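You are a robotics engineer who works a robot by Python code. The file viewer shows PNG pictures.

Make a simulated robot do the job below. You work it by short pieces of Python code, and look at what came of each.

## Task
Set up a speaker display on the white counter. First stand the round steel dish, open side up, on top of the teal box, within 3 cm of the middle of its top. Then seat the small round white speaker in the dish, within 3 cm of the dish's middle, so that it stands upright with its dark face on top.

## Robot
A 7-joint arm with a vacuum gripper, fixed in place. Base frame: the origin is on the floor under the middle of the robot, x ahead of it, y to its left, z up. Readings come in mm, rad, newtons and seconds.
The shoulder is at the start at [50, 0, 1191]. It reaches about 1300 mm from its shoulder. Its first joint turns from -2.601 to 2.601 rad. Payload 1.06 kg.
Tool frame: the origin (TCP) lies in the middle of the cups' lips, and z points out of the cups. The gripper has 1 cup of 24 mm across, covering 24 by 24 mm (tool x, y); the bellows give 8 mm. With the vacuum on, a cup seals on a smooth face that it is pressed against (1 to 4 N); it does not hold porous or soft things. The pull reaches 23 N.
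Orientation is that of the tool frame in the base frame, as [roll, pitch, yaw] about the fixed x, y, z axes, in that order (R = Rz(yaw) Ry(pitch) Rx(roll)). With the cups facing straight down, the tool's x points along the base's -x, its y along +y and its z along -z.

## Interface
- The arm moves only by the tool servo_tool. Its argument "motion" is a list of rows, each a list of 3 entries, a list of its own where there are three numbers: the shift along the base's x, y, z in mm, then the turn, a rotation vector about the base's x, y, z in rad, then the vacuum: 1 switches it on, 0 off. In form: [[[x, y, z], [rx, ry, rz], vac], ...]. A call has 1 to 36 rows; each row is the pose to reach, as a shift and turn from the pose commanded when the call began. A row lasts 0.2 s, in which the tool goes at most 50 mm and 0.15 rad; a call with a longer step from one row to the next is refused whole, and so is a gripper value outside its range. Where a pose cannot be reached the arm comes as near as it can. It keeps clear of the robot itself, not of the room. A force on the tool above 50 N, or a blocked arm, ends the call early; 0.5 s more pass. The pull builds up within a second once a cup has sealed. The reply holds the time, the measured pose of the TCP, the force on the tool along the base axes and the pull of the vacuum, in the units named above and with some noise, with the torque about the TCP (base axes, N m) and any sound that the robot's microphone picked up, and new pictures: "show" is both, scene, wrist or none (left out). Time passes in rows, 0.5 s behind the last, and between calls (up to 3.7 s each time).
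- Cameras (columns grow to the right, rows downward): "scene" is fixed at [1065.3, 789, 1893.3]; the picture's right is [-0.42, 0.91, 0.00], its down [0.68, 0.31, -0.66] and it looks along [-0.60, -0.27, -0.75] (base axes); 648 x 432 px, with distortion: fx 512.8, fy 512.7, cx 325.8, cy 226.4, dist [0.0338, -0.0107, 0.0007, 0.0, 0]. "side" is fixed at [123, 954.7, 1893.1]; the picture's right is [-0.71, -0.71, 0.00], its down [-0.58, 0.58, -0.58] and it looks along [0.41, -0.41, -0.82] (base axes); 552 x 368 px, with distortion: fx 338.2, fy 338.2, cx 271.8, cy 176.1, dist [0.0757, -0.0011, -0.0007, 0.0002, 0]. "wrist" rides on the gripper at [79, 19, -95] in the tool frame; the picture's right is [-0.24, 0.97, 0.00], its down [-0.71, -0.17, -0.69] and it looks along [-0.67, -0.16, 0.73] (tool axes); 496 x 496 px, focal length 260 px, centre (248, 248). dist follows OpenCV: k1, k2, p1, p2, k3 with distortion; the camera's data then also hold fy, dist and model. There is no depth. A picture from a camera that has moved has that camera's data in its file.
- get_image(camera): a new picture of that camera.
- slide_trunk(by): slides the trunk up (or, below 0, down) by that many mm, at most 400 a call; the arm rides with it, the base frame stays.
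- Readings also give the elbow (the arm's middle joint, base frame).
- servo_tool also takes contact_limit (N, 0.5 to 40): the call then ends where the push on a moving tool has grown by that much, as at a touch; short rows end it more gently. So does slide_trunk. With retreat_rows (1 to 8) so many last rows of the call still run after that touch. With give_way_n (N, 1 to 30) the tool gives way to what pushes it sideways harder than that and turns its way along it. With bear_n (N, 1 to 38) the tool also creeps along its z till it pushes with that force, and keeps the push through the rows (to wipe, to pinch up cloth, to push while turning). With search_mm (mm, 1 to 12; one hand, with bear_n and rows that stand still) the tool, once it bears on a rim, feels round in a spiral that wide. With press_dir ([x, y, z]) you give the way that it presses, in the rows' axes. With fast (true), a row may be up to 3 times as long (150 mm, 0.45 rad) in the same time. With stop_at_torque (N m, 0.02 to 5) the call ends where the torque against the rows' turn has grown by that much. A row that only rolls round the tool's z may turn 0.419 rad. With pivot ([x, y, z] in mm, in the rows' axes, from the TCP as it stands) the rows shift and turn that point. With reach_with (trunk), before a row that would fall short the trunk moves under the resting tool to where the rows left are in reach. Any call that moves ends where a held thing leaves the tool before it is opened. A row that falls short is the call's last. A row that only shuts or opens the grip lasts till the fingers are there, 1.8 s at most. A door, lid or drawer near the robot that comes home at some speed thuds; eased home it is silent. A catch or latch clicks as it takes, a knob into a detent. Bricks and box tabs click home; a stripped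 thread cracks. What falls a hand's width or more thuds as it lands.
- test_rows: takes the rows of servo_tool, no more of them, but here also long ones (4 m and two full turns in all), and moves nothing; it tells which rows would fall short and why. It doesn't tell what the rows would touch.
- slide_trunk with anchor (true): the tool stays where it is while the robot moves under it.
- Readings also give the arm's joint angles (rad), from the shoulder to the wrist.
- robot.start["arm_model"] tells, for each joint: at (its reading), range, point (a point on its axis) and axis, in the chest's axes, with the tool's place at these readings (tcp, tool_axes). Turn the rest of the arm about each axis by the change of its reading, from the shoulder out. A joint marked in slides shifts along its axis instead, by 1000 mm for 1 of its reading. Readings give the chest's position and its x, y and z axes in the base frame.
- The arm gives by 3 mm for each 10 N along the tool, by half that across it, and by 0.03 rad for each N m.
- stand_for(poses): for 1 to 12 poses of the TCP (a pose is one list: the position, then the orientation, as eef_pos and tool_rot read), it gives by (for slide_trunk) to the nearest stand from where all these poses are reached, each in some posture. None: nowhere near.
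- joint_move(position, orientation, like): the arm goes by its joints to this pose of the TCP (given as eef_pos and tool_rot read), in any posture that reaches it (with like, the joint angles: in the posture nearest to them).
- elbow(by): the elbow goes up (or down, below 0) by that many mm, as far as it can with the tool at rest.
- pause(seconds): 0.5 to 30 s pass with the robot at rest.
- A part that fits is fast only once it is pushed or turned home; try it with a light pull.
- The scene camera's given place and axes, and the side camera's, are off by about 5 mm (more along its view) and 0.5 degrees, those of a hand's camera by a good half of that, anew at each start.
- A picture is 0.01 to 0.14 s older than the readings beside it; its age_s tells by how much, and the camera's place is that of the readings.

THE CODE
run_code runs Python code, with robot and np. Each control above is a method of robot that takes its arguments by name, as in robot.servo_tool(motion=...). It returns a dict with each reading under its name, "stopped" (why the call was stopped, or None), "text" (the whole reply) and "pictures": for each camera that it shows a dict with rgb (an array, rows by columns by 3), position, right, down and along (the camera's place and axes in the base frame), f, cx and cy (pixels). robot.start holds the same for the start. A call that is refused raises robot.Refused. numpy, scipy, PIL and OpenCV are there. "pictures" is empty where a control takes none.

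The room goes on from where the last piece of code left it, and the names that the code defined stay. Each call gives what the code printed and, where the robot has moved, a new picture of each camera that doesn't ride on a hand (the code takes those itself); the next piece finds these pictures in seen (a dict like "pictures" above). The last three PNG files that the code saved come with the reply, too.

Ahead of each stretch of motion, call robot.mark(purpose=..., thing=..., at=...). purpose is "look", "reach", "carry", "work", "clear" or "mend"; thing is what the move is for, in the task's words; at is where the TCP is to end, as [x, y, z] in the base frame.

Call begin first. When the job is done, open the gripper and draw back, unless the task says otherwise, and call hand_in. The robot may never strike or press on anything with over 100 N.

Request:
begin()

```text
The code runs in /workdir/runs/start0.
clock: 0.0
eef_pos: [744.6, 198.2, 1297.8]
tool_rot: [-3.141, 0.0, -3.141]
ft_force: [-0.3, -0.2, -0.3]
wrist_torque: [-0.01, 0.01, 0.01]
pull: 0.0
joint angles: [-0.278, 1.963, 0.15, 0.15, 0.0, -1.963, 0.279]
elbow: [653.9, 175.3, 1453.9]
trunk travel left (down, up): [-686.0, 24.0]
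chest position: [-0.3, 0.8, 1191.3]
chest axes: [[1.0, -0.0002, 0.0], [0.0002, 1.0, -0.0001], [0.0, 0.0001, 1.0]]
at 0 s; pictures: scene, side
```

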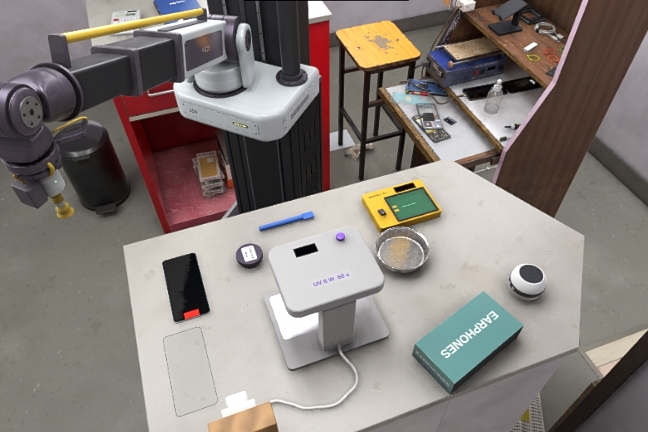

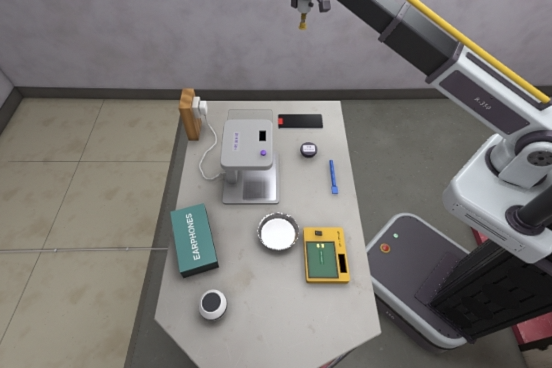

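```python
import numpy as np, cv2
from PIL import Image
print(robot.start.keys())
print(robot.start['arm_model'])
for k,p in robot.start['pictures'].items():
    print(k,{a:b for a,b in p.items() if a!='rgb'})
S=robot.start['pictures']
def crop(p,box,s,name):
    im=Image.fromarray(p['rgb']).crop(box); im=im.resize((im.width*s,im.height*s),Image.BICUBIC); im.save(name)
crop(S['scene'],(350,170,600,410),4,'a.png')
crop(S['side'],(150,180,370,340),5,'b.png')
w=robot.get_image(camera='wrist')
print(w['text'])
p=w['pictures']['wrist']; print({a:b for a,b in p.items() if a!='rgb'})
crop(p,(0,0,496,496),2,'c.png')
```

```text
dict_keys(['stopped', 'text', 'clock', 'eef_pos', 'tool_rot', 'ft_force', 'wrist_torque', 'pull', 'joint angles', 'elbow', 'trunk travel left (down, up)', 'chest position', 'chest axes', 'pictures', 'arm_model'])
{'at': [-0.27821, 1.96332, 0.15097, 0.15097, 0.0, -1.96332, 0.27838], 'range': [[-2.56563, 2.56563], [0.66323, 2.40855], [0.0, 0.31416], [0.0, 0.31416], [-2.86234, 2.86234], [-2.00713, 2.00713], [-3.00197, 3.00197]], 'point': [[50.0, -0.1, -129.9], [50.0, -0.1, 0.1], [503.9, 129.5, 195.5], [655.8, 172.9, 260.9], [655.8, 172.9, 260.9], [744.6, 198.3, 299.2], [744.6, 198.3, 234.2]], 'axis': [[0.0, 0.0001, -1.0], [0.2746, -0.9616, -0.0001], [0.8884, 0.2537, 0.3825], [0.8884, 0.2537, 0.3825], [0.8884, 0.2537, 0.3825], [0.2746, -0.9616, -0.0001], [0.0, 0.0001, -1.0]], 'slides': [False, False, True, True, False, False, False], 'tcp': [744.6, 198.3, 106.2], 'tool_axes': [[-1.0, 0.0002, 0.0], [0.0002, 1.0, 0.0001], [0.0, 0.0001, -1.0]]}
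scene {'position': array([1065.3,  789. , 1893.3]), 'right': array([-0.4161,  0.9093,  0.    ]), 'down': array([ 0.6842,  0.3131, -0.6587]), 'along': array([-0.599 , -0.2741, -0.7524]), 'f': 512.8, 'cx': 325.8, 'cy': 226.4, 'fy': 512.7, 'dist': array([ 0.0338, -0.0107,  0.0007,  0.    ,  0.    ]), 'model': 'radial', 'age_s': 0.079}
wrist {'position': array([ 664.9,  217.1, 1393. ]), 'right': array([2.356e-01, 9.718e-01, 1.000e-04]), 'down': array([ 0.708 , -0.1718,  0.6849]), 'along': array([ 0.6657, -0.1614, -0.7286]), 'f': 259.9, 'cx': 248.0, 'cy': 248.0, 'age_s': 0.041}
side {'position': array([ 123. ,  954.7, 1893.1]), 'right': array([-0.708 , -0.7062,  0.    ]), 'down': array([-0.5763,  0.5777, -0.5781]), 'along': array([ 0.4082, -0.4093, -0.816 ]), 'f': 338.2, 'cx': 271.8, 'cy': 176.1, 'fy': 338.2, 'dist': array([ 0.0757, -0.0011, -0.0007,  0.0002,  0.    ]), 'model': 'radial', 'age_s': 0.079}
taken
{'position': array([ 664.9,  217.1, 1393. ]), 'right': array([2.356e-01, 9.718e-01, 1.000e-04]), 'down': array([ 0.708 , -0.1718,  0.6849]), 'along': array([ 0.6657, -0.1614, -0.7286]), 'f': 259.9, 'cx': 248.0, 'cy': 248.0, 'age_s': 0.041}
at 0 s; pictures: a.png, b.png, c.png
```

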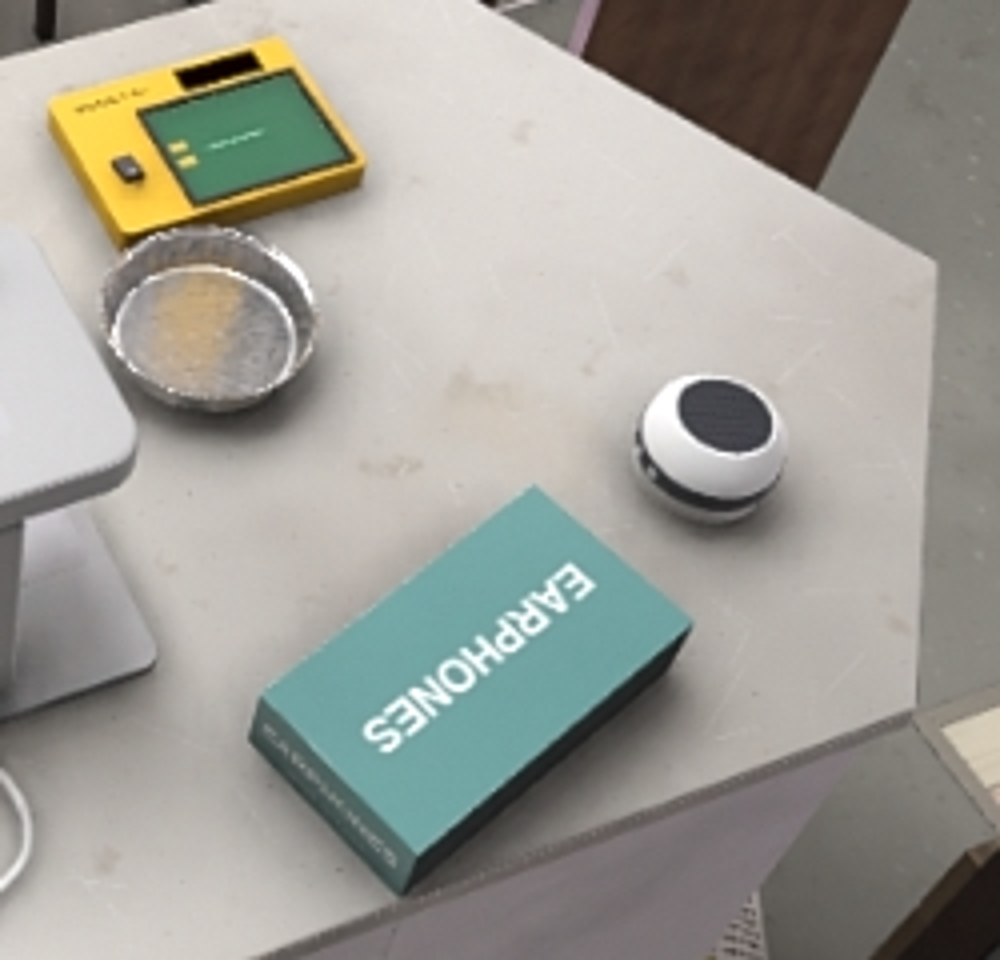

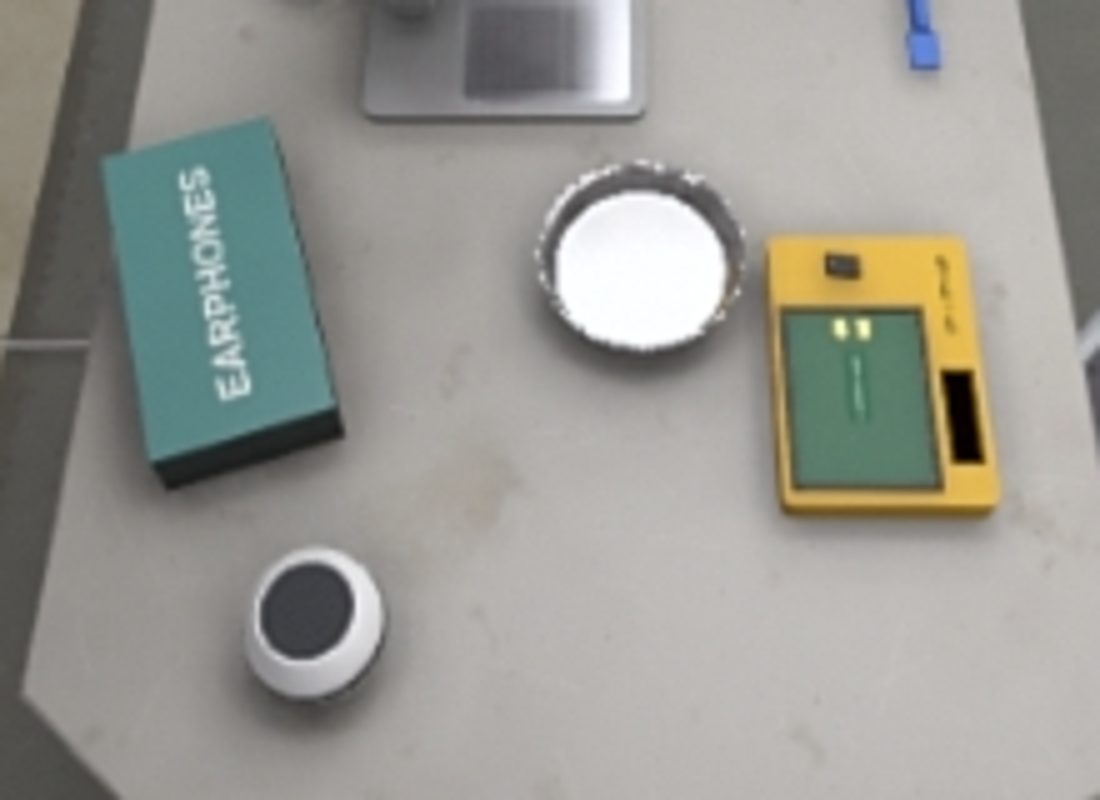

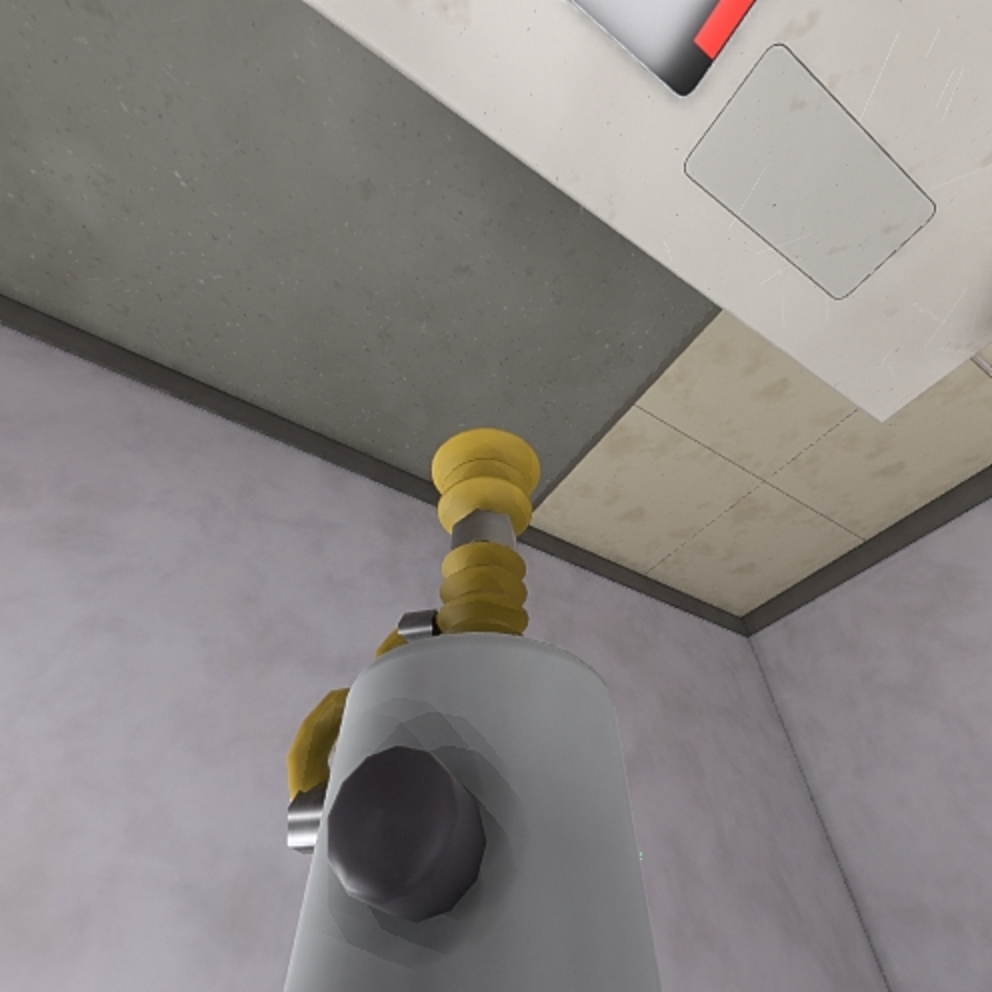

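```python
def ray(p,uv):
    K=np.array([[p['f'],0,p['cx']],[0,p.get('fy',p['f']),p['cy']],[0,0,1.]])
    d=np.array(p.get('dist',np.zeros(5)),float)
    n=cv2.undistortPoints(np.array([[uv]],float),K,d)[0,0]
    v=n[0]*p['right']+n[1]*p['down']+p['along']
    return np.array(p['position'],float),v/np.linalg.norm(v)
def proj(p,X):
    X=np.atleast_2d(X).astype(float)-p['position']
    C=np.stack([X@p['right'],X@p['down'],X@p['along']],1)
    K=np.array([[p['f'],0,p['cx']],[0,p.get('fy',p['f']),p['cy']],[0,0,1.]])
    d=np.array(p.get('dist',np.zeros(5)),float)
    return cv2.projectPoints(C,np.zeros(3),np.zeros(3),K,d)[0][:,0]
def tri(rs):
    A=np.zeros((3,3));b=np.zeros(3)
    for o,v in rs:
        M=np.eye(3)-np.outer(v,v);A+=M;b+=M@o
    X=np.linalg.solve(A,b)
    return X,[np.linalg.norm(np.cross(X-o,v)) for o,v in rs]
def onz(p,uv,z):
    o,v=ray(p,uv); return o+v*(z-o[2])/v[2]
A=lambda x,y:(350+x/4,170+y/4)
B=lambda x,y:(150+x/5,180+y/5)
pts={'box1':(A(533,485),B(335,405)),'box2':(A(692,624),B(152,461)),'box3':(A(415,862),B(102,158)),'box4':(A(263,697),B(269,117)),
'spk':(A(725,415),B(307,611)),'dishrim':(A(209,316),B(641,256)),'dishfloor':(A(205,335),B(641,270)),'cornerA':(A(916,708),B(22,692)),
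'ybtn':(A(128,167),B(842,265))}
for k,(a,b) in pts.items():
    X,e=tri([ray(S['scene'],a),ray(S['side'],b)]);print(k,X.round(1),np.round(e,1))
def avg(cam,n=8):
    ps=[robot.get_image(camera=cam)['pictures'][cam] for i in range(n)]
    p=dict(ps[0]);p['rgb']=np.mean([q['rgb'] for q in ps],0).round().astype(np.uint8);return p
sc0=avg('scene');sd0=avg('side')
crop(sc0,(365,215,440,290),12,'a.png')
crop(sc0,(495,250,560,315),14,'b.png')
crop(sc0,(0,0,648,432),2,'c.png')
```

```text
box1 [ 443.   829.  1081.9] [2.3 2.3]
box2 [ 485.6  909.6 1079.6] [3.2 3.2]
box3 [ 644.6  827.7 1075.8] [2.5 2.5]
box4 [ 599.6  747.7 1077.4] [2.2 2.2]
spk [ 373.1  901.6 1092.4] [2.7 2.7]
dishrim [ 396.8  656.3 1065.5] [0.4 0.4]
dishfloor [ 396.5  656.1 1049. ] [0.3 0.3]
cornerA [ 457.6 1014.8 1038. ] [4.2 4.2]
ybtn [ 317.   583.1 1066.3] [0.8 0.8]
at 0 s; pictures: a.png, b.png, c.png
```

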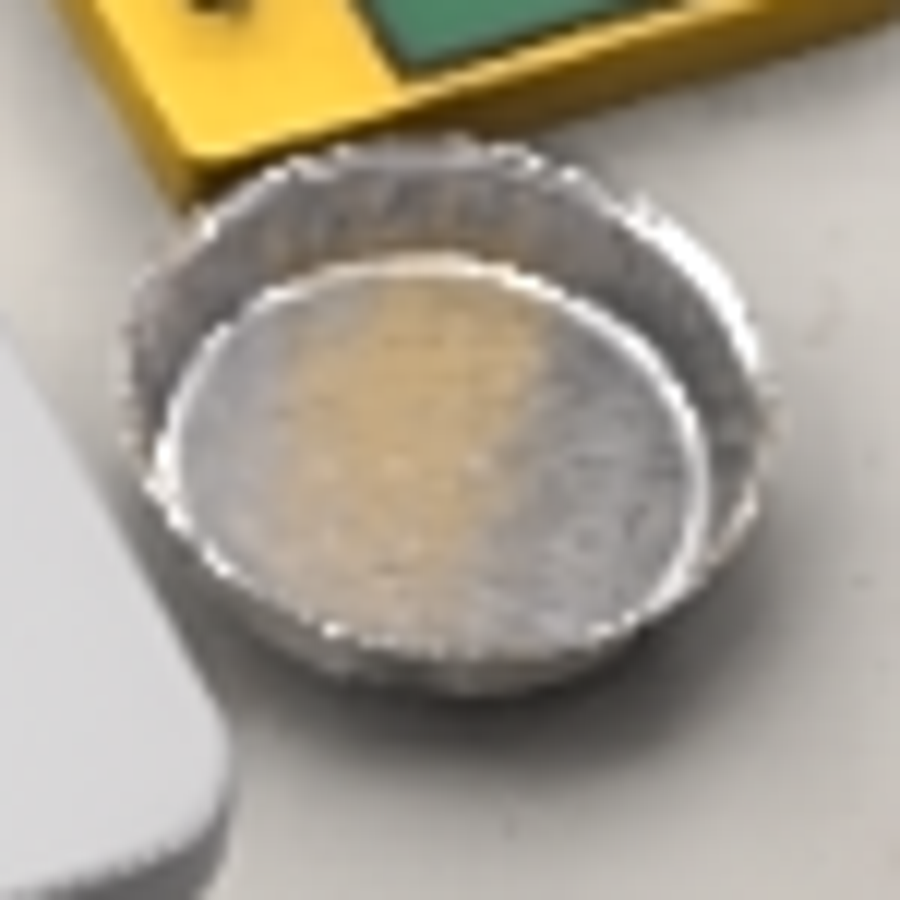

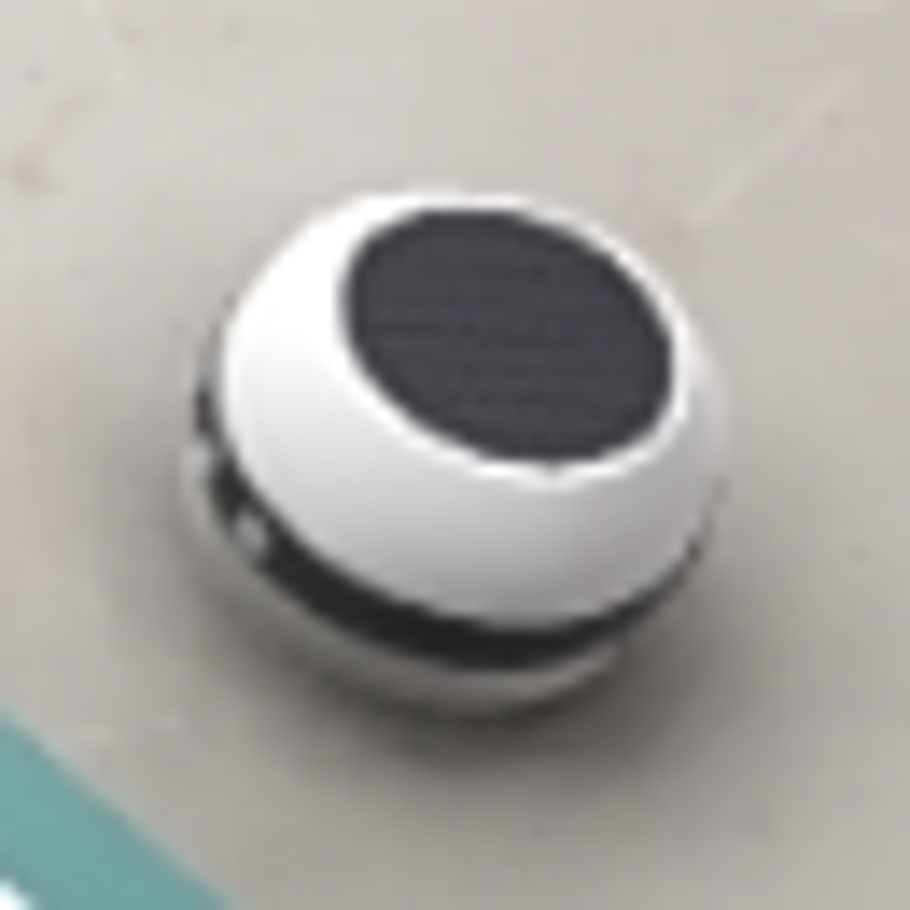

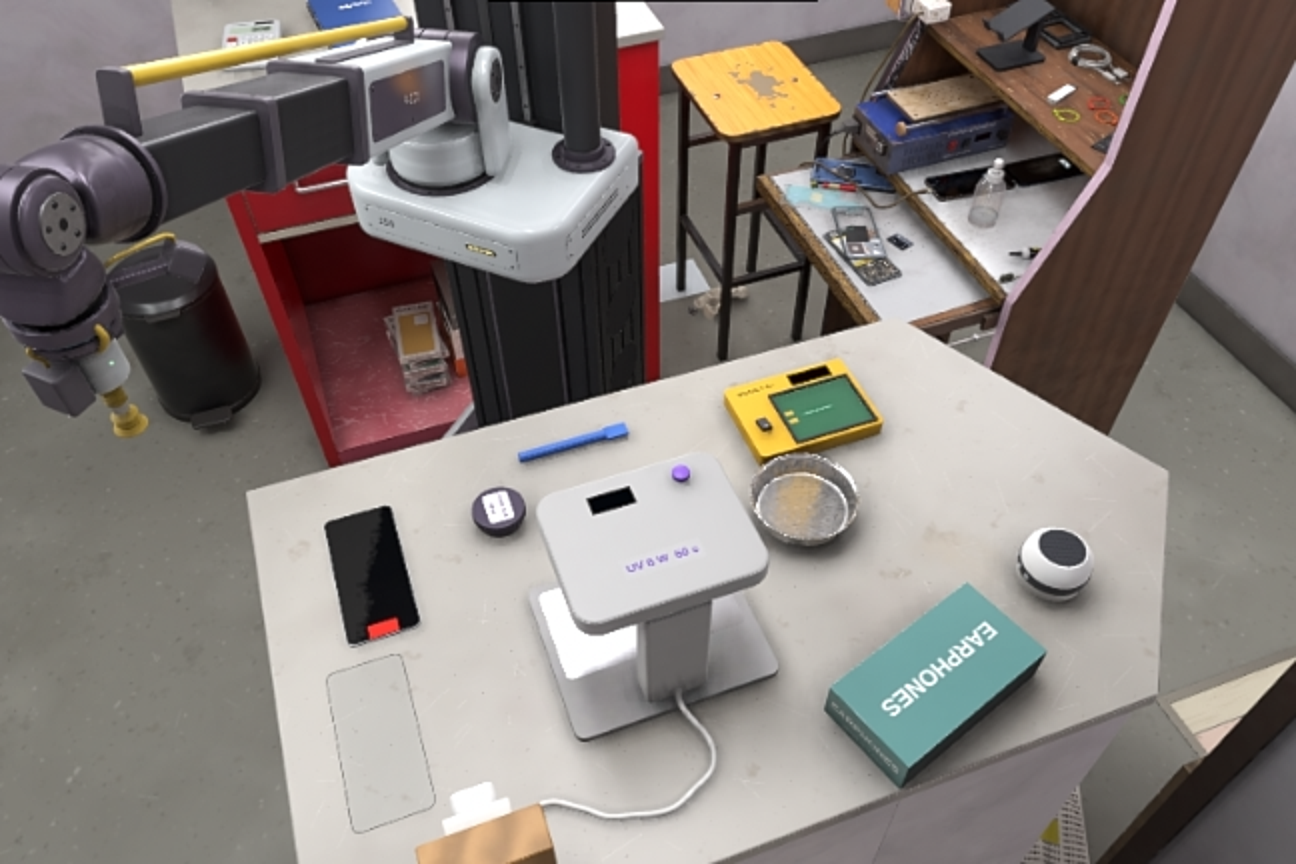

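```python
crop(sd0,(170,80,350,215),6,'a.png')
crop(sd0,(275,0,345,45),12,'b.png')
crop(sc0,(0,150,100,230),10,'c.png')
tcp=np.array(robot.start['eef_pos'])
print(proj(sc0,tcp),proj(sd0,tcp))
```

```text
[[ 65.62776825 218.6658437 ]] [[302.6238354   28.42200819]]
at 0 s; pictures: a.png, b.png, c.png
```

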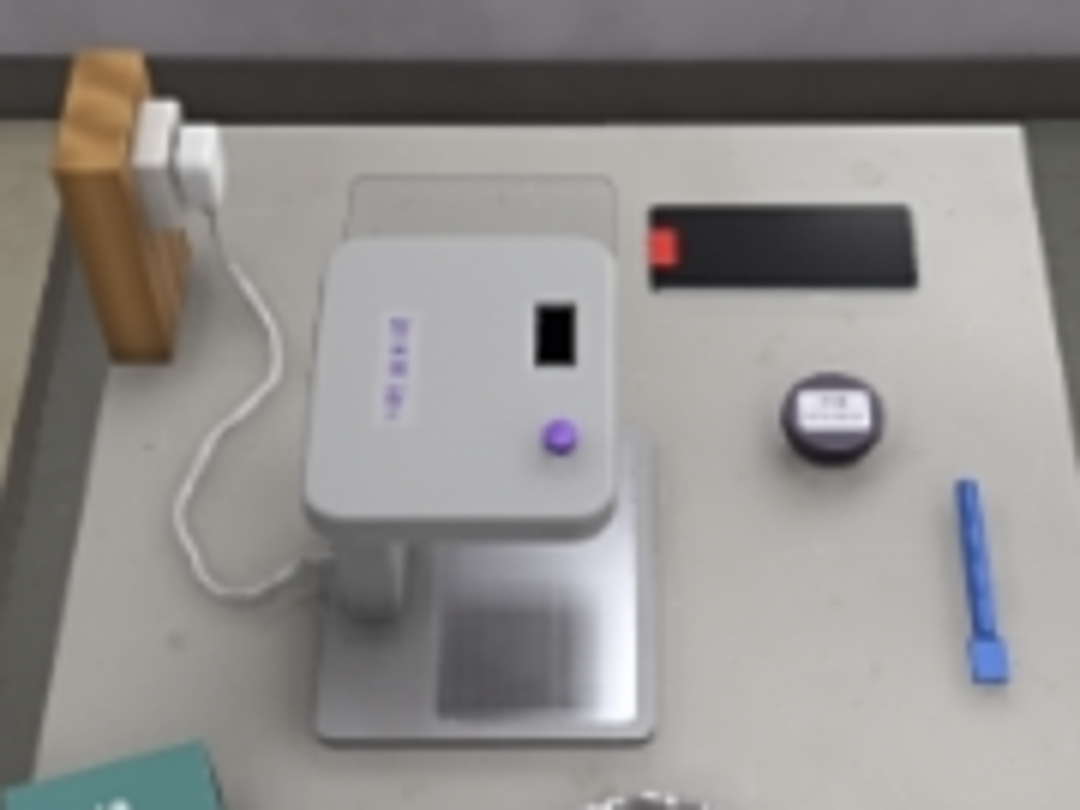

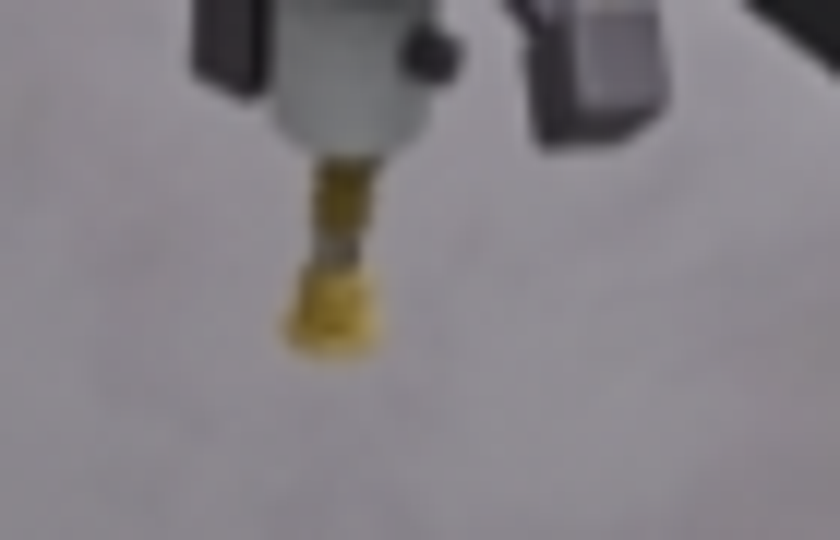

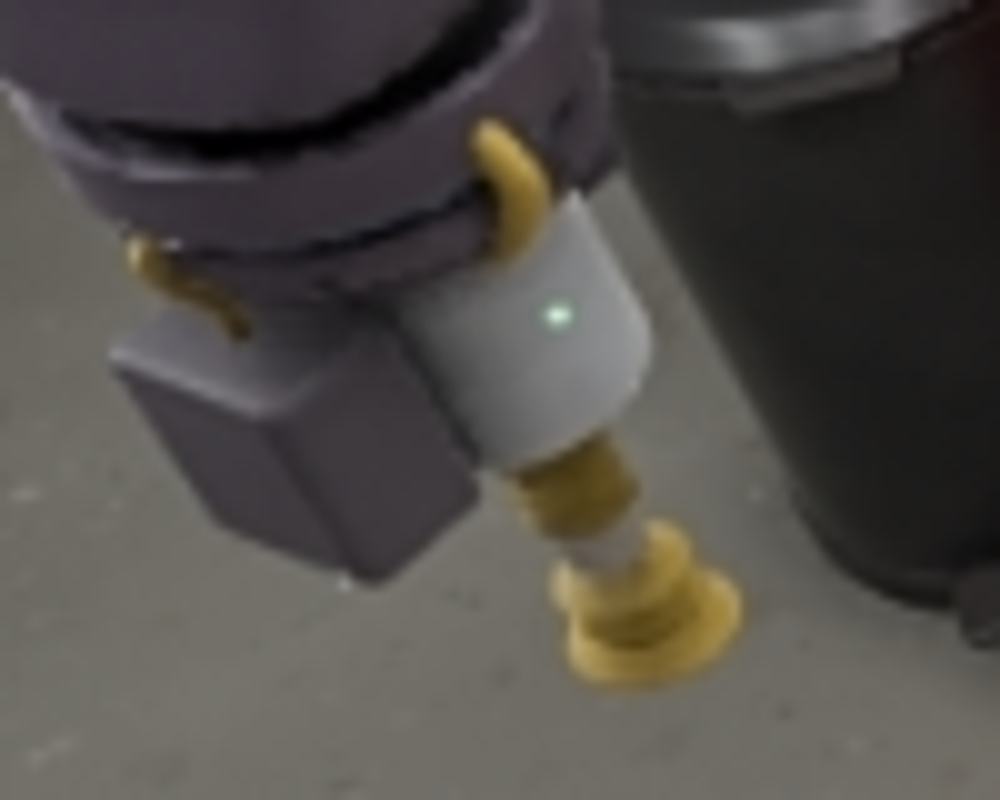

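```python
C=lambda x,y:(x/2,y/2)
D=lambda x,y:(170+x/6,80+y/6)
pts={'lampbtn':(C(681,472),D(560,436)),'lampdisp':(C(611,500),D(555,334)),'lampc1':(C(712,455),D(607,512)),'lampc2':(C(765,566),D(313,512)),'lampc3':(C(585,622),D(335,245)),'lampc4':(C(541,498),D(606,245)),
'base1':(C(776,668),D(322,735)),'ctr':(C(247,492),D(1023,125)),'phone':(C(325,521),D(908,206)),'jar':(C(498,507),D(833,410))}
for k,(a,b) in pts.items():
    X,e=tri([ray(S['scene'],a),ray(S['side'],b)]);print(k,X.round(1),np.round(e,1))
r=robot.test_rows(motion=[[[397-744.6,656-198.2,0],[0,0,0],0],[[397-744.6,656-198.2,1045-1297.8],[0,0,0],0],[[543-744.6,828-198.2,1085-1297.8],[0,0,0],0],[[373-744.6,902-198.2,1085-1297.8],[0,0,0],0]])
print(r['text'])
```

```text
lampbtn [ 532.4  574.2 1211.3] [1.1 1.1]
lampdisp [ 580.9  530.1 1204.4] [1.3 1.3]
lampc1 [ 493.9  586.2 1201.5] [1. 1.]
lampc2 [ 585.2  671.9 1197.8] [0.2 0.2]
lampc3 [ 696.2  563.3 1201.1] [0.6 0.6]
lampc4 [ 604.   474.5 1204.5] [1.2 1.2]
base1 [ 581.4  694.4 1042.3] [0.5 0.5]
ctr [ 613.1  106.1 1034.5] [0.9 0.9]
phone [ 614.8  211.5 1040.8] [2.4 2.4]
jar [ 534.3  372.5 1057.2] [1.4 1.4]
every row is in reach
at 0 s; pictures: scene, side
```

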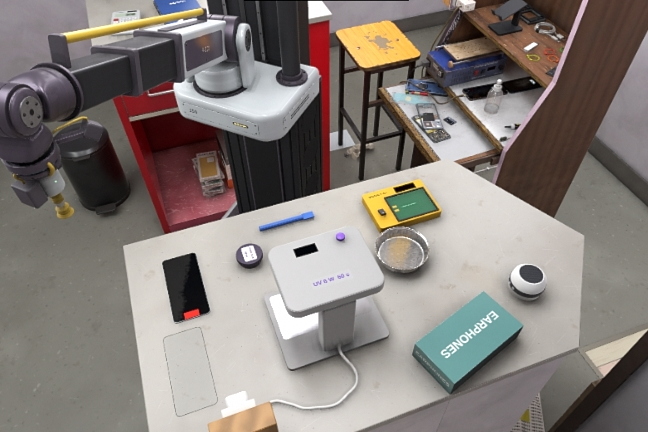

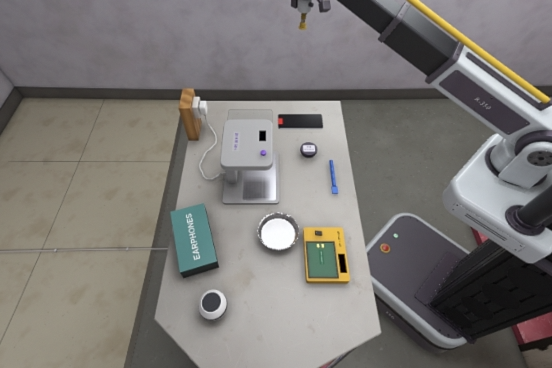

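```python
from scipy.spatial.transform import Rotation as Rot
from scipy.interpolate import PchipInterpolator
state={'pos':np.array(robot.start['eef_pos'],float)}
def path(wps,vmax=44.,acc=16.,start=None):
    p0=state['pos'] if start is None else start
    P=np.array([p0]+[np.array(w,float) for w in wps])
    s=np.r_[0,np.cumsum(np.linalg.norm(np.diff(P,axis=0),axis=1))]
    Q=PchipInterpolator(s,P)(np.linspace(0,s[-1],600))
    l=np.r_[0,np.cumsum(np.linalg.norm(np.diff(Q,axis=0),axis=1))];L=l[-1]
    n=1
    while True:
        v=np.array([min(vmax,acc*(i+.7),acc*(n-i-.3)) for i in range(n)])
        if v.sum()>=L:break
        n+=1
    d=np.cumsum(v)/v.sum()*L
    return np.stack([np.interp(d,l,Q[:,k]) for k in range(3)],1)
def rows(pts,vac,rot=(0,0,0)):
    n=len(pts);out=[]
    for i,p in enumerate(pts):
        t=(i+1)/n;t=t*t*(3-2*t)
        out.append([[float(x) for x in p-state['pos']],[float(x*t) for x in rot],vac])
    return out
def go(m,**kw):
    r=robot.servo_tool(motion=m,**kw)
    if r['stopped']: state['pos']=np.array(r['eef_pos'],float)
    else: state['pos']=state['pos']+np.array(m[-1][0])
    print(r['text']);return r
pts=path([(560,400,1297),(425,610,1280),(397,656,1210),(397,656,1140)])
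print(pts.round())
m=rows(pts,0);print(robot.test_rows(motion=m)['text'])
robot.mark(purpose='reach',thing='round steel dish',at=[397,656,1045])
r=go(m)
w1=avg('wrist',3);crop(w1,(0,0,496,496),2,'a.png')
```

```text
[[ 736.  206. 1298.]
 [ 717.  224. 1298.]
 [ 686.  255. 1298.]
 [ 656.  286. 1298.]
 [ 627.  319. 1297.]
 [ 598.  352. 1297.]
 [ 571.  386. 1297.]
 [ 545.  421. 1297.]
 [ 520.  457. 1296.]
 [ 496.  494. 1294.]
 [ 473.  531. 1291.]
 [ 450.  568. 1287.]
 [ 428.  605. 1281.]
 [ 409.  636. 1259.]
 [ 398.  655. 1221.]
 [ 397.  656. 1178.]
 [ 397.  656. 1151.]
 [ 397.  656. 1140.]]
every row is in reach
clock: 4.1
eef_pos: [394.2, 654.6, 1142.1]
tool_rot: [-3.141, 0.0, -3.141]
ft_force: [-0.1, 0.2, 0.2]
wrist_torque: [-0.03, 0.0, 0.01]
pull: 0.1
joint angles: [-1.086, 1.761, 0.136, 0.136, 0.0, -1.763, 1.086]
elbow: [348.9, 568.3, 1316.4]
joints allow a turn about the tool's z of: [1.92, -4.014]
trunk travel left (down, up): [-686.0, 24.0]
chest position: [-0.3, 0.9, 1191.3]
chest axes: [[1.0, 0.0, 0.0], [0.0, 1.0, -0.0002], [0.0, 0.0002, 1.0]]
at 4 s; pictures: scene, side, a.png
```

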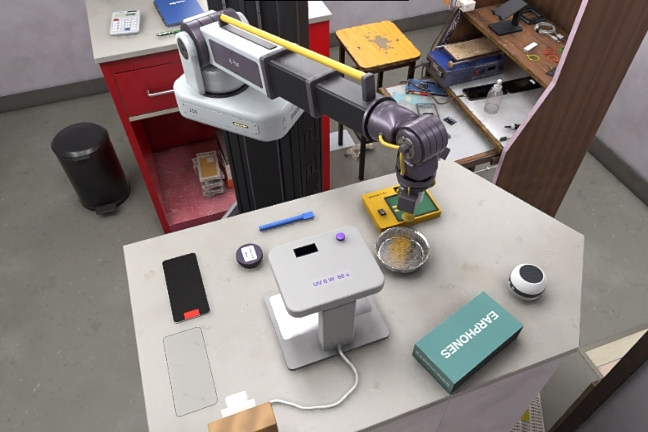

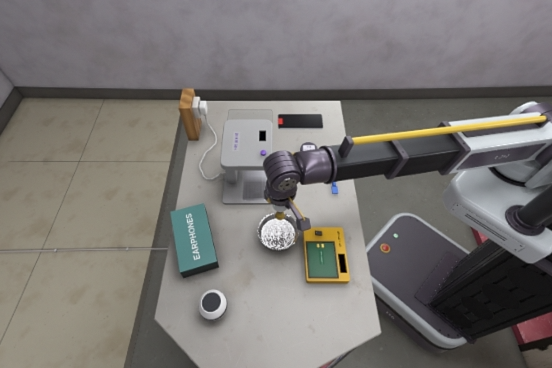

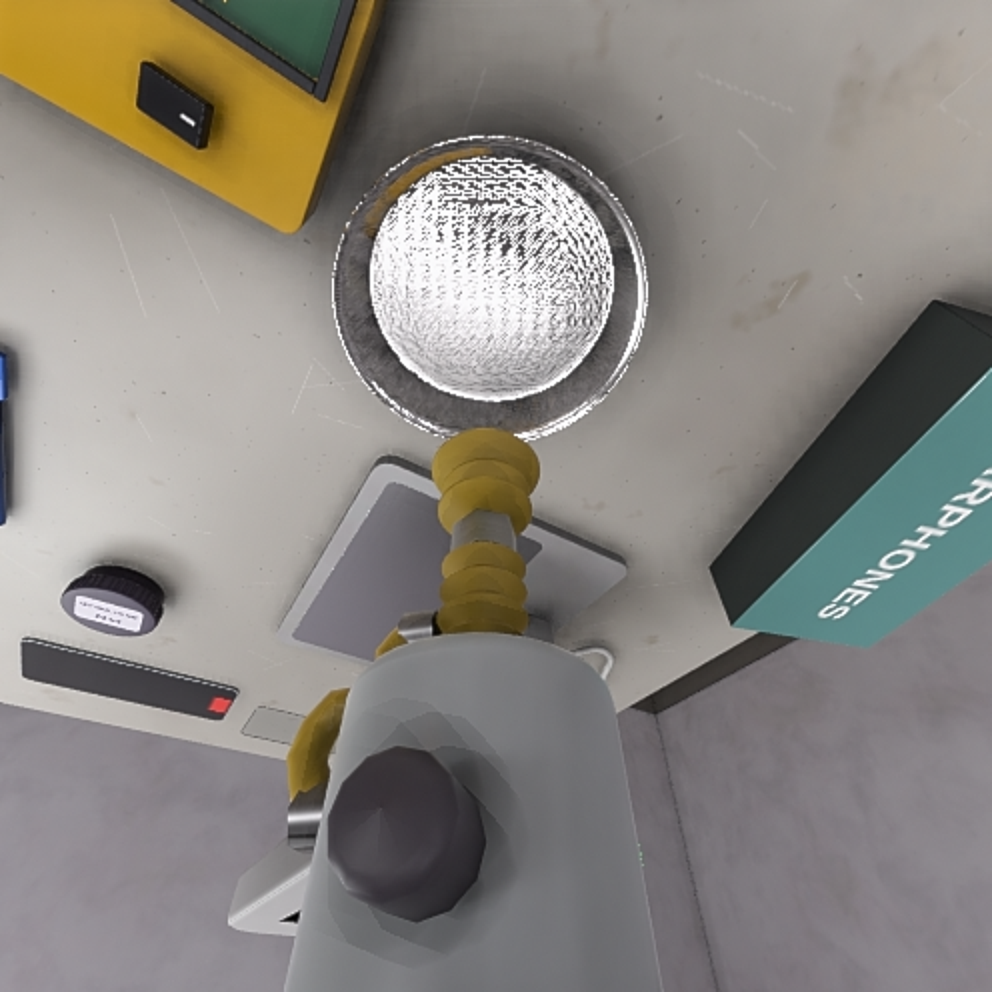

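```python
print({a:b for a,b in w1.items() if a!='rgb'})
def circ(P):
    P=np.array(P)[:,:2];Am=np.c_[2*P,np.ones(len(P))];s=np.linalg.lstsq(Am,(P**2).sum(1),rcond=None)[0]
    R=np.sqrt(s[2]+s[0]**2+s[1]**2);return s[:2].round(1),round(R,1),np.std(np.linalg.norm(P-s[:2],axis=1)).round(2)
rim=[(490,135),(333,290),(648,285),(378,180),(600,178),(380,400),(600,400),(545,436)]
fl=[(492,156),(371,278),(613,275),(495,400),(405,362),(580,362),(578,190)]
for z in (1060,1066,1072): print('rim',z,circ([onz(w1,(u/2,v/2),z) for u,v in rim]))
for z in (1036,1042,1048): print('fl',z,circ([onz(w1,(u/2,v/2),z) for u,v in fl]))
for k,(a,b,c) in {'box4':(A(263,697),B(269,117),(732/2,626/2)),'box3':(A(415,862),B(102,158),(864/2,647/2)),'ybtn':(A(128,167),B(842,265),(172/2,104/2)),'jar':(C(498,507),D(833,410),(108/2,611/2))}.items():
    print(k,[ (x[0].round(1),np.round(x[1],1)) for x in (tri([ray(sc0,a),ray(w1,c)]),tri([ray(sd0,b),ray(w1,c)]))])
sc1=avg('scene',4);sd1=avg('side',4)
crop(sc1,(380,180,440,240),14,'a.png');crop(sd1,(255,185,315,255),14,'b.png')
cur=robot.get_image(camera='wrist');print(cur['pictures']['wrist']['position'])
t=np.array(r['eef_pos']);print((proj(sc1,t)-[380,180])*14,(proj(sd1,t)-[255,185])*14, proj(w1,t)*2)
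```

```text
{'position': array([ 314.3,  673.7, 1235.9]), 'right': array([ 2.369e-01,  9.715e-01, -4.000e-04]), 'down': array([ 0.7083, -0.1724,  0.6845]), 'along': array([ 0.665 , -0.1625, -0.729 ]), 'f': 259.9, 'cx': 248.0, 'cy': 248.0, 'age_s': 0.034}
rim 1060 (array([392.1, 652.6]), np.float64(54.5), np.float64(0.27))
rim 1066 (array([389.4, 653.3]), np.float64(52.7), np.float64(0.26))
rim 1072 (array([386.8, 654.1]), np.float64(50.8), np.float64(0.26))
fl 1036 (array([393.4, 652.9]), np.float64(46.5), np.float64(0.2))
fl 1042 (array([391. , 653.5]), np.float64(45.1), np.float64(0.2))
fl 1048 (array([388.6, 654.1]), np.float64(43.8), np.float64(0.19))
box4 [(array([ 596.6,  746.7, 1069.9]), array([2.9, 2.9])), (array([ 604.4,  744.2, 1066.7]), array([1.7, 1.7]))]
box3 [(array([ 642.7,  827.5, 1068.3]), array([3.3, 3.3])), (array([ 648.8,  825.1, 1066.4]), array([1.8, 1.8]))]
ybtn [(array([ 311.6,  581.9, 1059.7]), array([1.4, 1.4])), (array([ 312.6,  593.3, 1082.9]), array([1.8, 1.8]))]
jar [(array([ 527.2,  366.4, 1045.6]), array([1.3, 1.3])), (array([ 540.1,  357.7, 1037.3]), array([4.6, 4.6]))]
[ 314.3  673.7 1235.9]
[[364.97080768 603.7047653 ]] [[346.7755573  460.52229358]] [[497.71092864 477.98018992]]
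at 4 s; pictures: a.png, b.png
```

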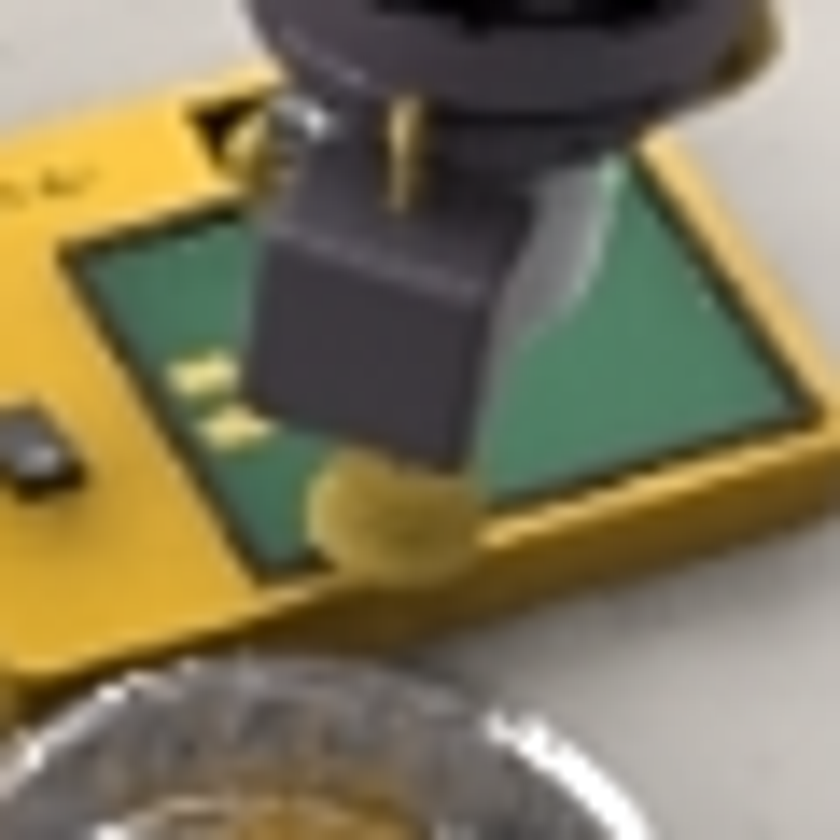

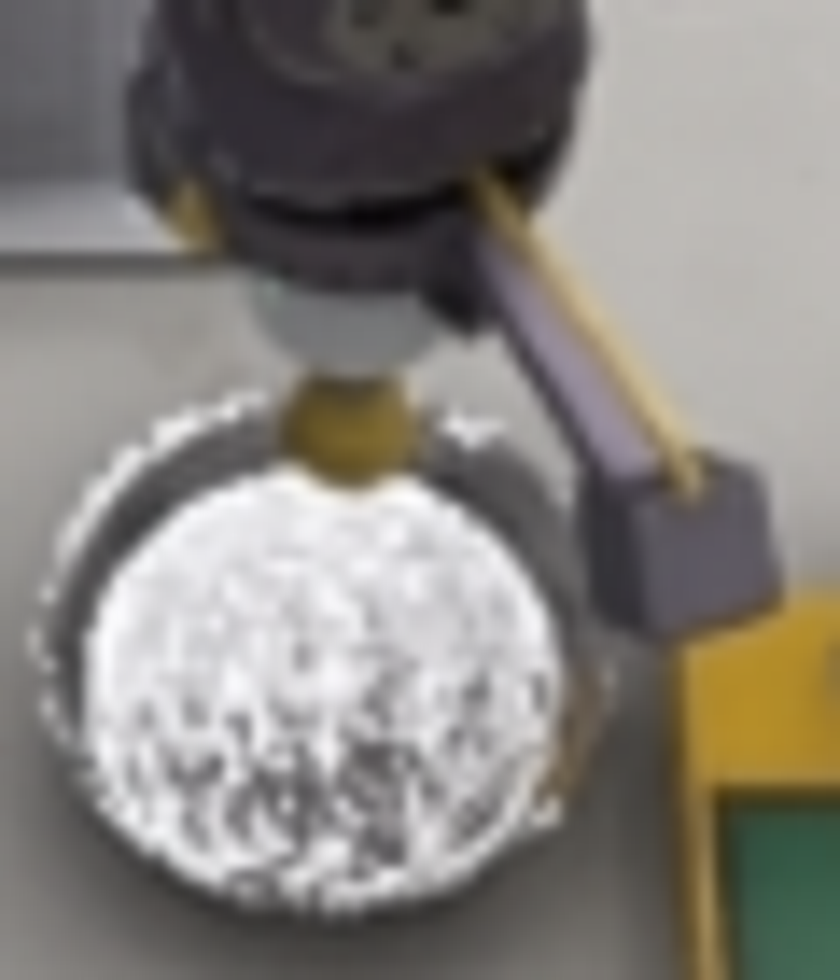

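```python
from scipy.optimize import least_squares
w0=robot.start['pictures']['wrist']
def corr(p,d):
    q=dict(p);M=np.stack([p['right'],p['down'],p['along']],1)
    M2=M@Rot.from_rotvec(d[3:]).as_matrix()
    q['position']=p['position']+M@d[:3];q['right'],q['down'],q['along']=M2.T;return q
H=lambda x,y:(x/2,y/2)
t0=np.array([744.6,198.2,1297.8]);t1=w1['position']-np.array([-79.7,18.9,95.2])
known=[('scene',sc0,(65.5,212.5),t0),('side',sd0,(302.7,27.5),t0),('scene',sc0,(380+398/14,180+520/14),t1),('side',sd0,(255+352/14,185+432/14),t1),('wrist',w1,H(486,468),t1)]
feat={'box1':[('scene',sc0,A(533,485)),('side',sd0,B(335,405))],'box2':[('scene',sc0,A(692,624)),('side',sd0,B(152,461))],
'box3':[('scene',sc0,A(415,862)),('side',sd0,B(102,158)),('wrist',w1,H(864,647))],'box4':[('scene',sc0,A(263,697)),('side',sd0,B(269,117)),('wrist',w1,H(732,626))],
'box1b':[('side',sd0,B(344,436)),('wrist',w1,H(935,300))],
'box4b':[('scene',sc0,A(249,741)),('wrist',w1,H(710,568))],
'spk':[('scene',sc0,(495+510/14,250+335/14)),('side',sd0,B(307,611))],
'cornerA':[('scene',sc0,A(916,708)),('side',sd0,B(22,692))],
'ybtn':[('scene',sc0,A(128,165)),('side',sd0,B(842,265)),('wrist',w1,H(172,104))],
'jar':[('scene',sc0,C(498,507)),('side',sd0,D(833,410)),('wrist',w1,H(108,611))],
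'lampbtn':[('scene',sc0,C(681,472)),('side',sd0,D(560,436))],'lampdisp':[('scene',sc0,C(611,500)),('side',sd0,D(555,334))],
'ctr':[('scene',sc0,C(247,492)),('side',sd0,D(1023,125)),('wrist',w0,H(884,421))][:2],
'red':[('scene',sc0,C(383,628)),('side',sd0,D(663,246)),('wrist',w1,H(220,705))],
'pcb':[('scene',sc0,A(190,208)),('side',sd0,B(781,308)),('wrist',w1,H(324,101))],
}
def solve():
    names=list(feat);X0=[tri([ray(p,uv) for c,p,uv in feat[k]])[0] for k in names]
    ci={'scene':0,'side':1,'wrist':2}
    def res(x):
        d=x[:18].reshape(3,6);X=x[18:].reshape(-1,3);o=[]
        for i,s in enumerate((1,1,.6)): o+=list(d[i]/(s*np.array([4,4,7,.007,.007,.007])))
        for c,p,uv,T in known:o+=list((proj(corr(p,d[ci[c]]),T)[0]-uv)/(1. if c=='wrist' else .7))
        for k,Xi in zip(names,X):
            for c,p,uv in feat[k]:o+=list((proj(corr(p,d[ci[c]]),Xi)[0]-uv)/.6)
        return np.array(o)
    s=least_squares(res,np.r_[np.zeros(18),np.ravel(X0)],loss='soft_l1',x_scale=np.r_[np.tile([1,1,1,.002,.002,.002],3),np.ones(3*len(names))])
    d=s.x[:18].reshape(3,6);print(d.round(4),'rms',np.sqrt(np.mean(s.fun[18:]**2)))
    return {c:d[i] for c,i in ci.items()},dict(zip(names,s.x[18:].reshape(-1,3)))
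dd,F=solve()
for k,v in F.items():print(k,v.round(1))
print('box mid',np.mean([F['box%d'%i] for i in (1,2,3,4)],0))
W=corr(w1,dd['wrist']);SC=corr(sc0,dd['scene']);SD=corr(sd0,dd['side'])
for z in (1054,1060,1066): print('rim',z,circ([onz(W,(u/2,v/2),z) for u,v in rim]), onz(SC,A(209,316),z).round(1),onz(SD,B(641,256),z).round(1))
for z in (1030,1036,1042): print('fl',z,circ([onz(W,(u/2,v/2),z) for u,v in fl]))
```

```text
[[-3.8240e-01  3.9314e+00  6.3774e+00 -8.0000e-03 -2.9000e-03  3.1000e-03]
 [ 2.5080e-01 -1.2570e-01 -7.8653e+00 -5.2000e-03 -1.3000e-03  2.3000e-03]
 [ 2.3949e+00  9.8030e-01  5.0549e+00 -0.0000e+00  4.1000e-03 -4.0000e-03]] rms 0.23025673362368818
box1 [ 446.6  830.4 1064.4]
box2 [ 489.9  912.4 1063.1]
box3 [ 650.7  829.2 1063. ]
box4 [ 605.6  748.1 1064.1]
box1b [ 446.6  831.3 1020.7]
box4b [ 605.5  747.9 1021.4]
spk [ 375.5  904.4 1073.1]
cornerA [ 461.2 1019.6 1019.8]
ybtn [ 317.   579.8 1046.9]
jar [ 536.5  366.9 1039.9]
lampbtn [ 536.9  572.2 1198.9]
lampdisp [ 585.6  528.  1192.7]
ctr [ 616.4   99.3 1018.2]
red [ 700.5  332.8 1024. ]
pcb [ 326.7  620.4 1039.4]
box mid [ 548.19825404  830.04424747 1063.63530089]
rim 1054 (array([398.2, 654.1]), np.float64(55.5), np.float64(0.28)) [ 404.9  656.  1054. ] [ 396.8  657.2 1054. ]
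rim 1060 (array([395.5, 654.8]), np.float64(53.6), np.float64(0.27)) [ 409.7  657.  1060. ] [ 394.8  659.4 1060. ]
rim 1066 (array([392.9, 655.5]), np.float64(51.7), np.float64(0.26)) [ 414.4  657.9 1066. ] [ 392.8  661.5 1066. ]
fl 1030 (array([399.3, 654.4]), np.float64(47.2), np.float64(0.2))
fl 1036 (array([396.9, 655. ]), np.float64(45.8), np.float64(0.2))
fl 1042 (array([394.5, 655.6]), np.float64(44.4), np.float64(0.19))
at 4 s; pictures: none, as the robot has not moved
```

```python
robot.mark(purpose='reach',thing='round steel dish',at=[400,654,1024])
r=go(rows(path([(402,655,1052)]),0))
m=[[[0,0,-4.*(i+1)],[0,0,0],1] for i in range(11)]
r=go(m,contact_limit=3)
w2=avg('wrist',2);crop(w2,(0,0,496,496),2,'a.png')
```

```text
clock: 5.6
eef_pos: [402.4, 656.3, 1052.1]
tool_rot: [-3.141, 0.0, -3.141]
ft_force: [0.4, 0.5, -1.0]
wrist_torque: [0.0, -0.04, 0.0]
pull: 0.2
joint angles: [-1.079, 1.642, 0.133, 0.133, 0.0, -1.644, 1.079]
elbow: [355.2, 565.0, 1240.5]
joints allow a turn about the tool's z of: [1.92, -4.014]
trunk travel left (down, up): [-686.0, 24.0]
chest position: [-0.3, 0.9, 1191.3]
chest axes: [[1.0, 0.0, 0.0], [0.0, 1.0, -0.0002], [0.0, 0.0002, 1.0]]
clock: 7.5
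eef_pos: [403.2, 654.8, 1030.1]
tool_rot: [-3.141, 0.0, -3.141]
ft_force: [0.6, -0.3, -0.4]
wrist_torque: [0.02, -0.02, 0.0]
pull: 22.9
joint angles: [-1.077, 1.614, 0.133, 0.133, 0.0, -1.614, 1.077]
elbow: [354.4, 567.3, 1220.1]
joints allow a turn about the tool's z of: [1.92, -4.014]
trunk travel left (down, up): [-686.0, 24.0]
chest position: [-0.3, 0.8, 1191.2]
chest axes: [[1.0, 0.0, 0.0], [0.0, 1.0, -0.0001], [0.0, 0.0001, 1.0]]
stopped in row 7: the force on the tool changed by as much as was asked; the commanded pose now lies on the row's line, as far along as the tool got
at 7 s; pictures: scene, side, a.png
```

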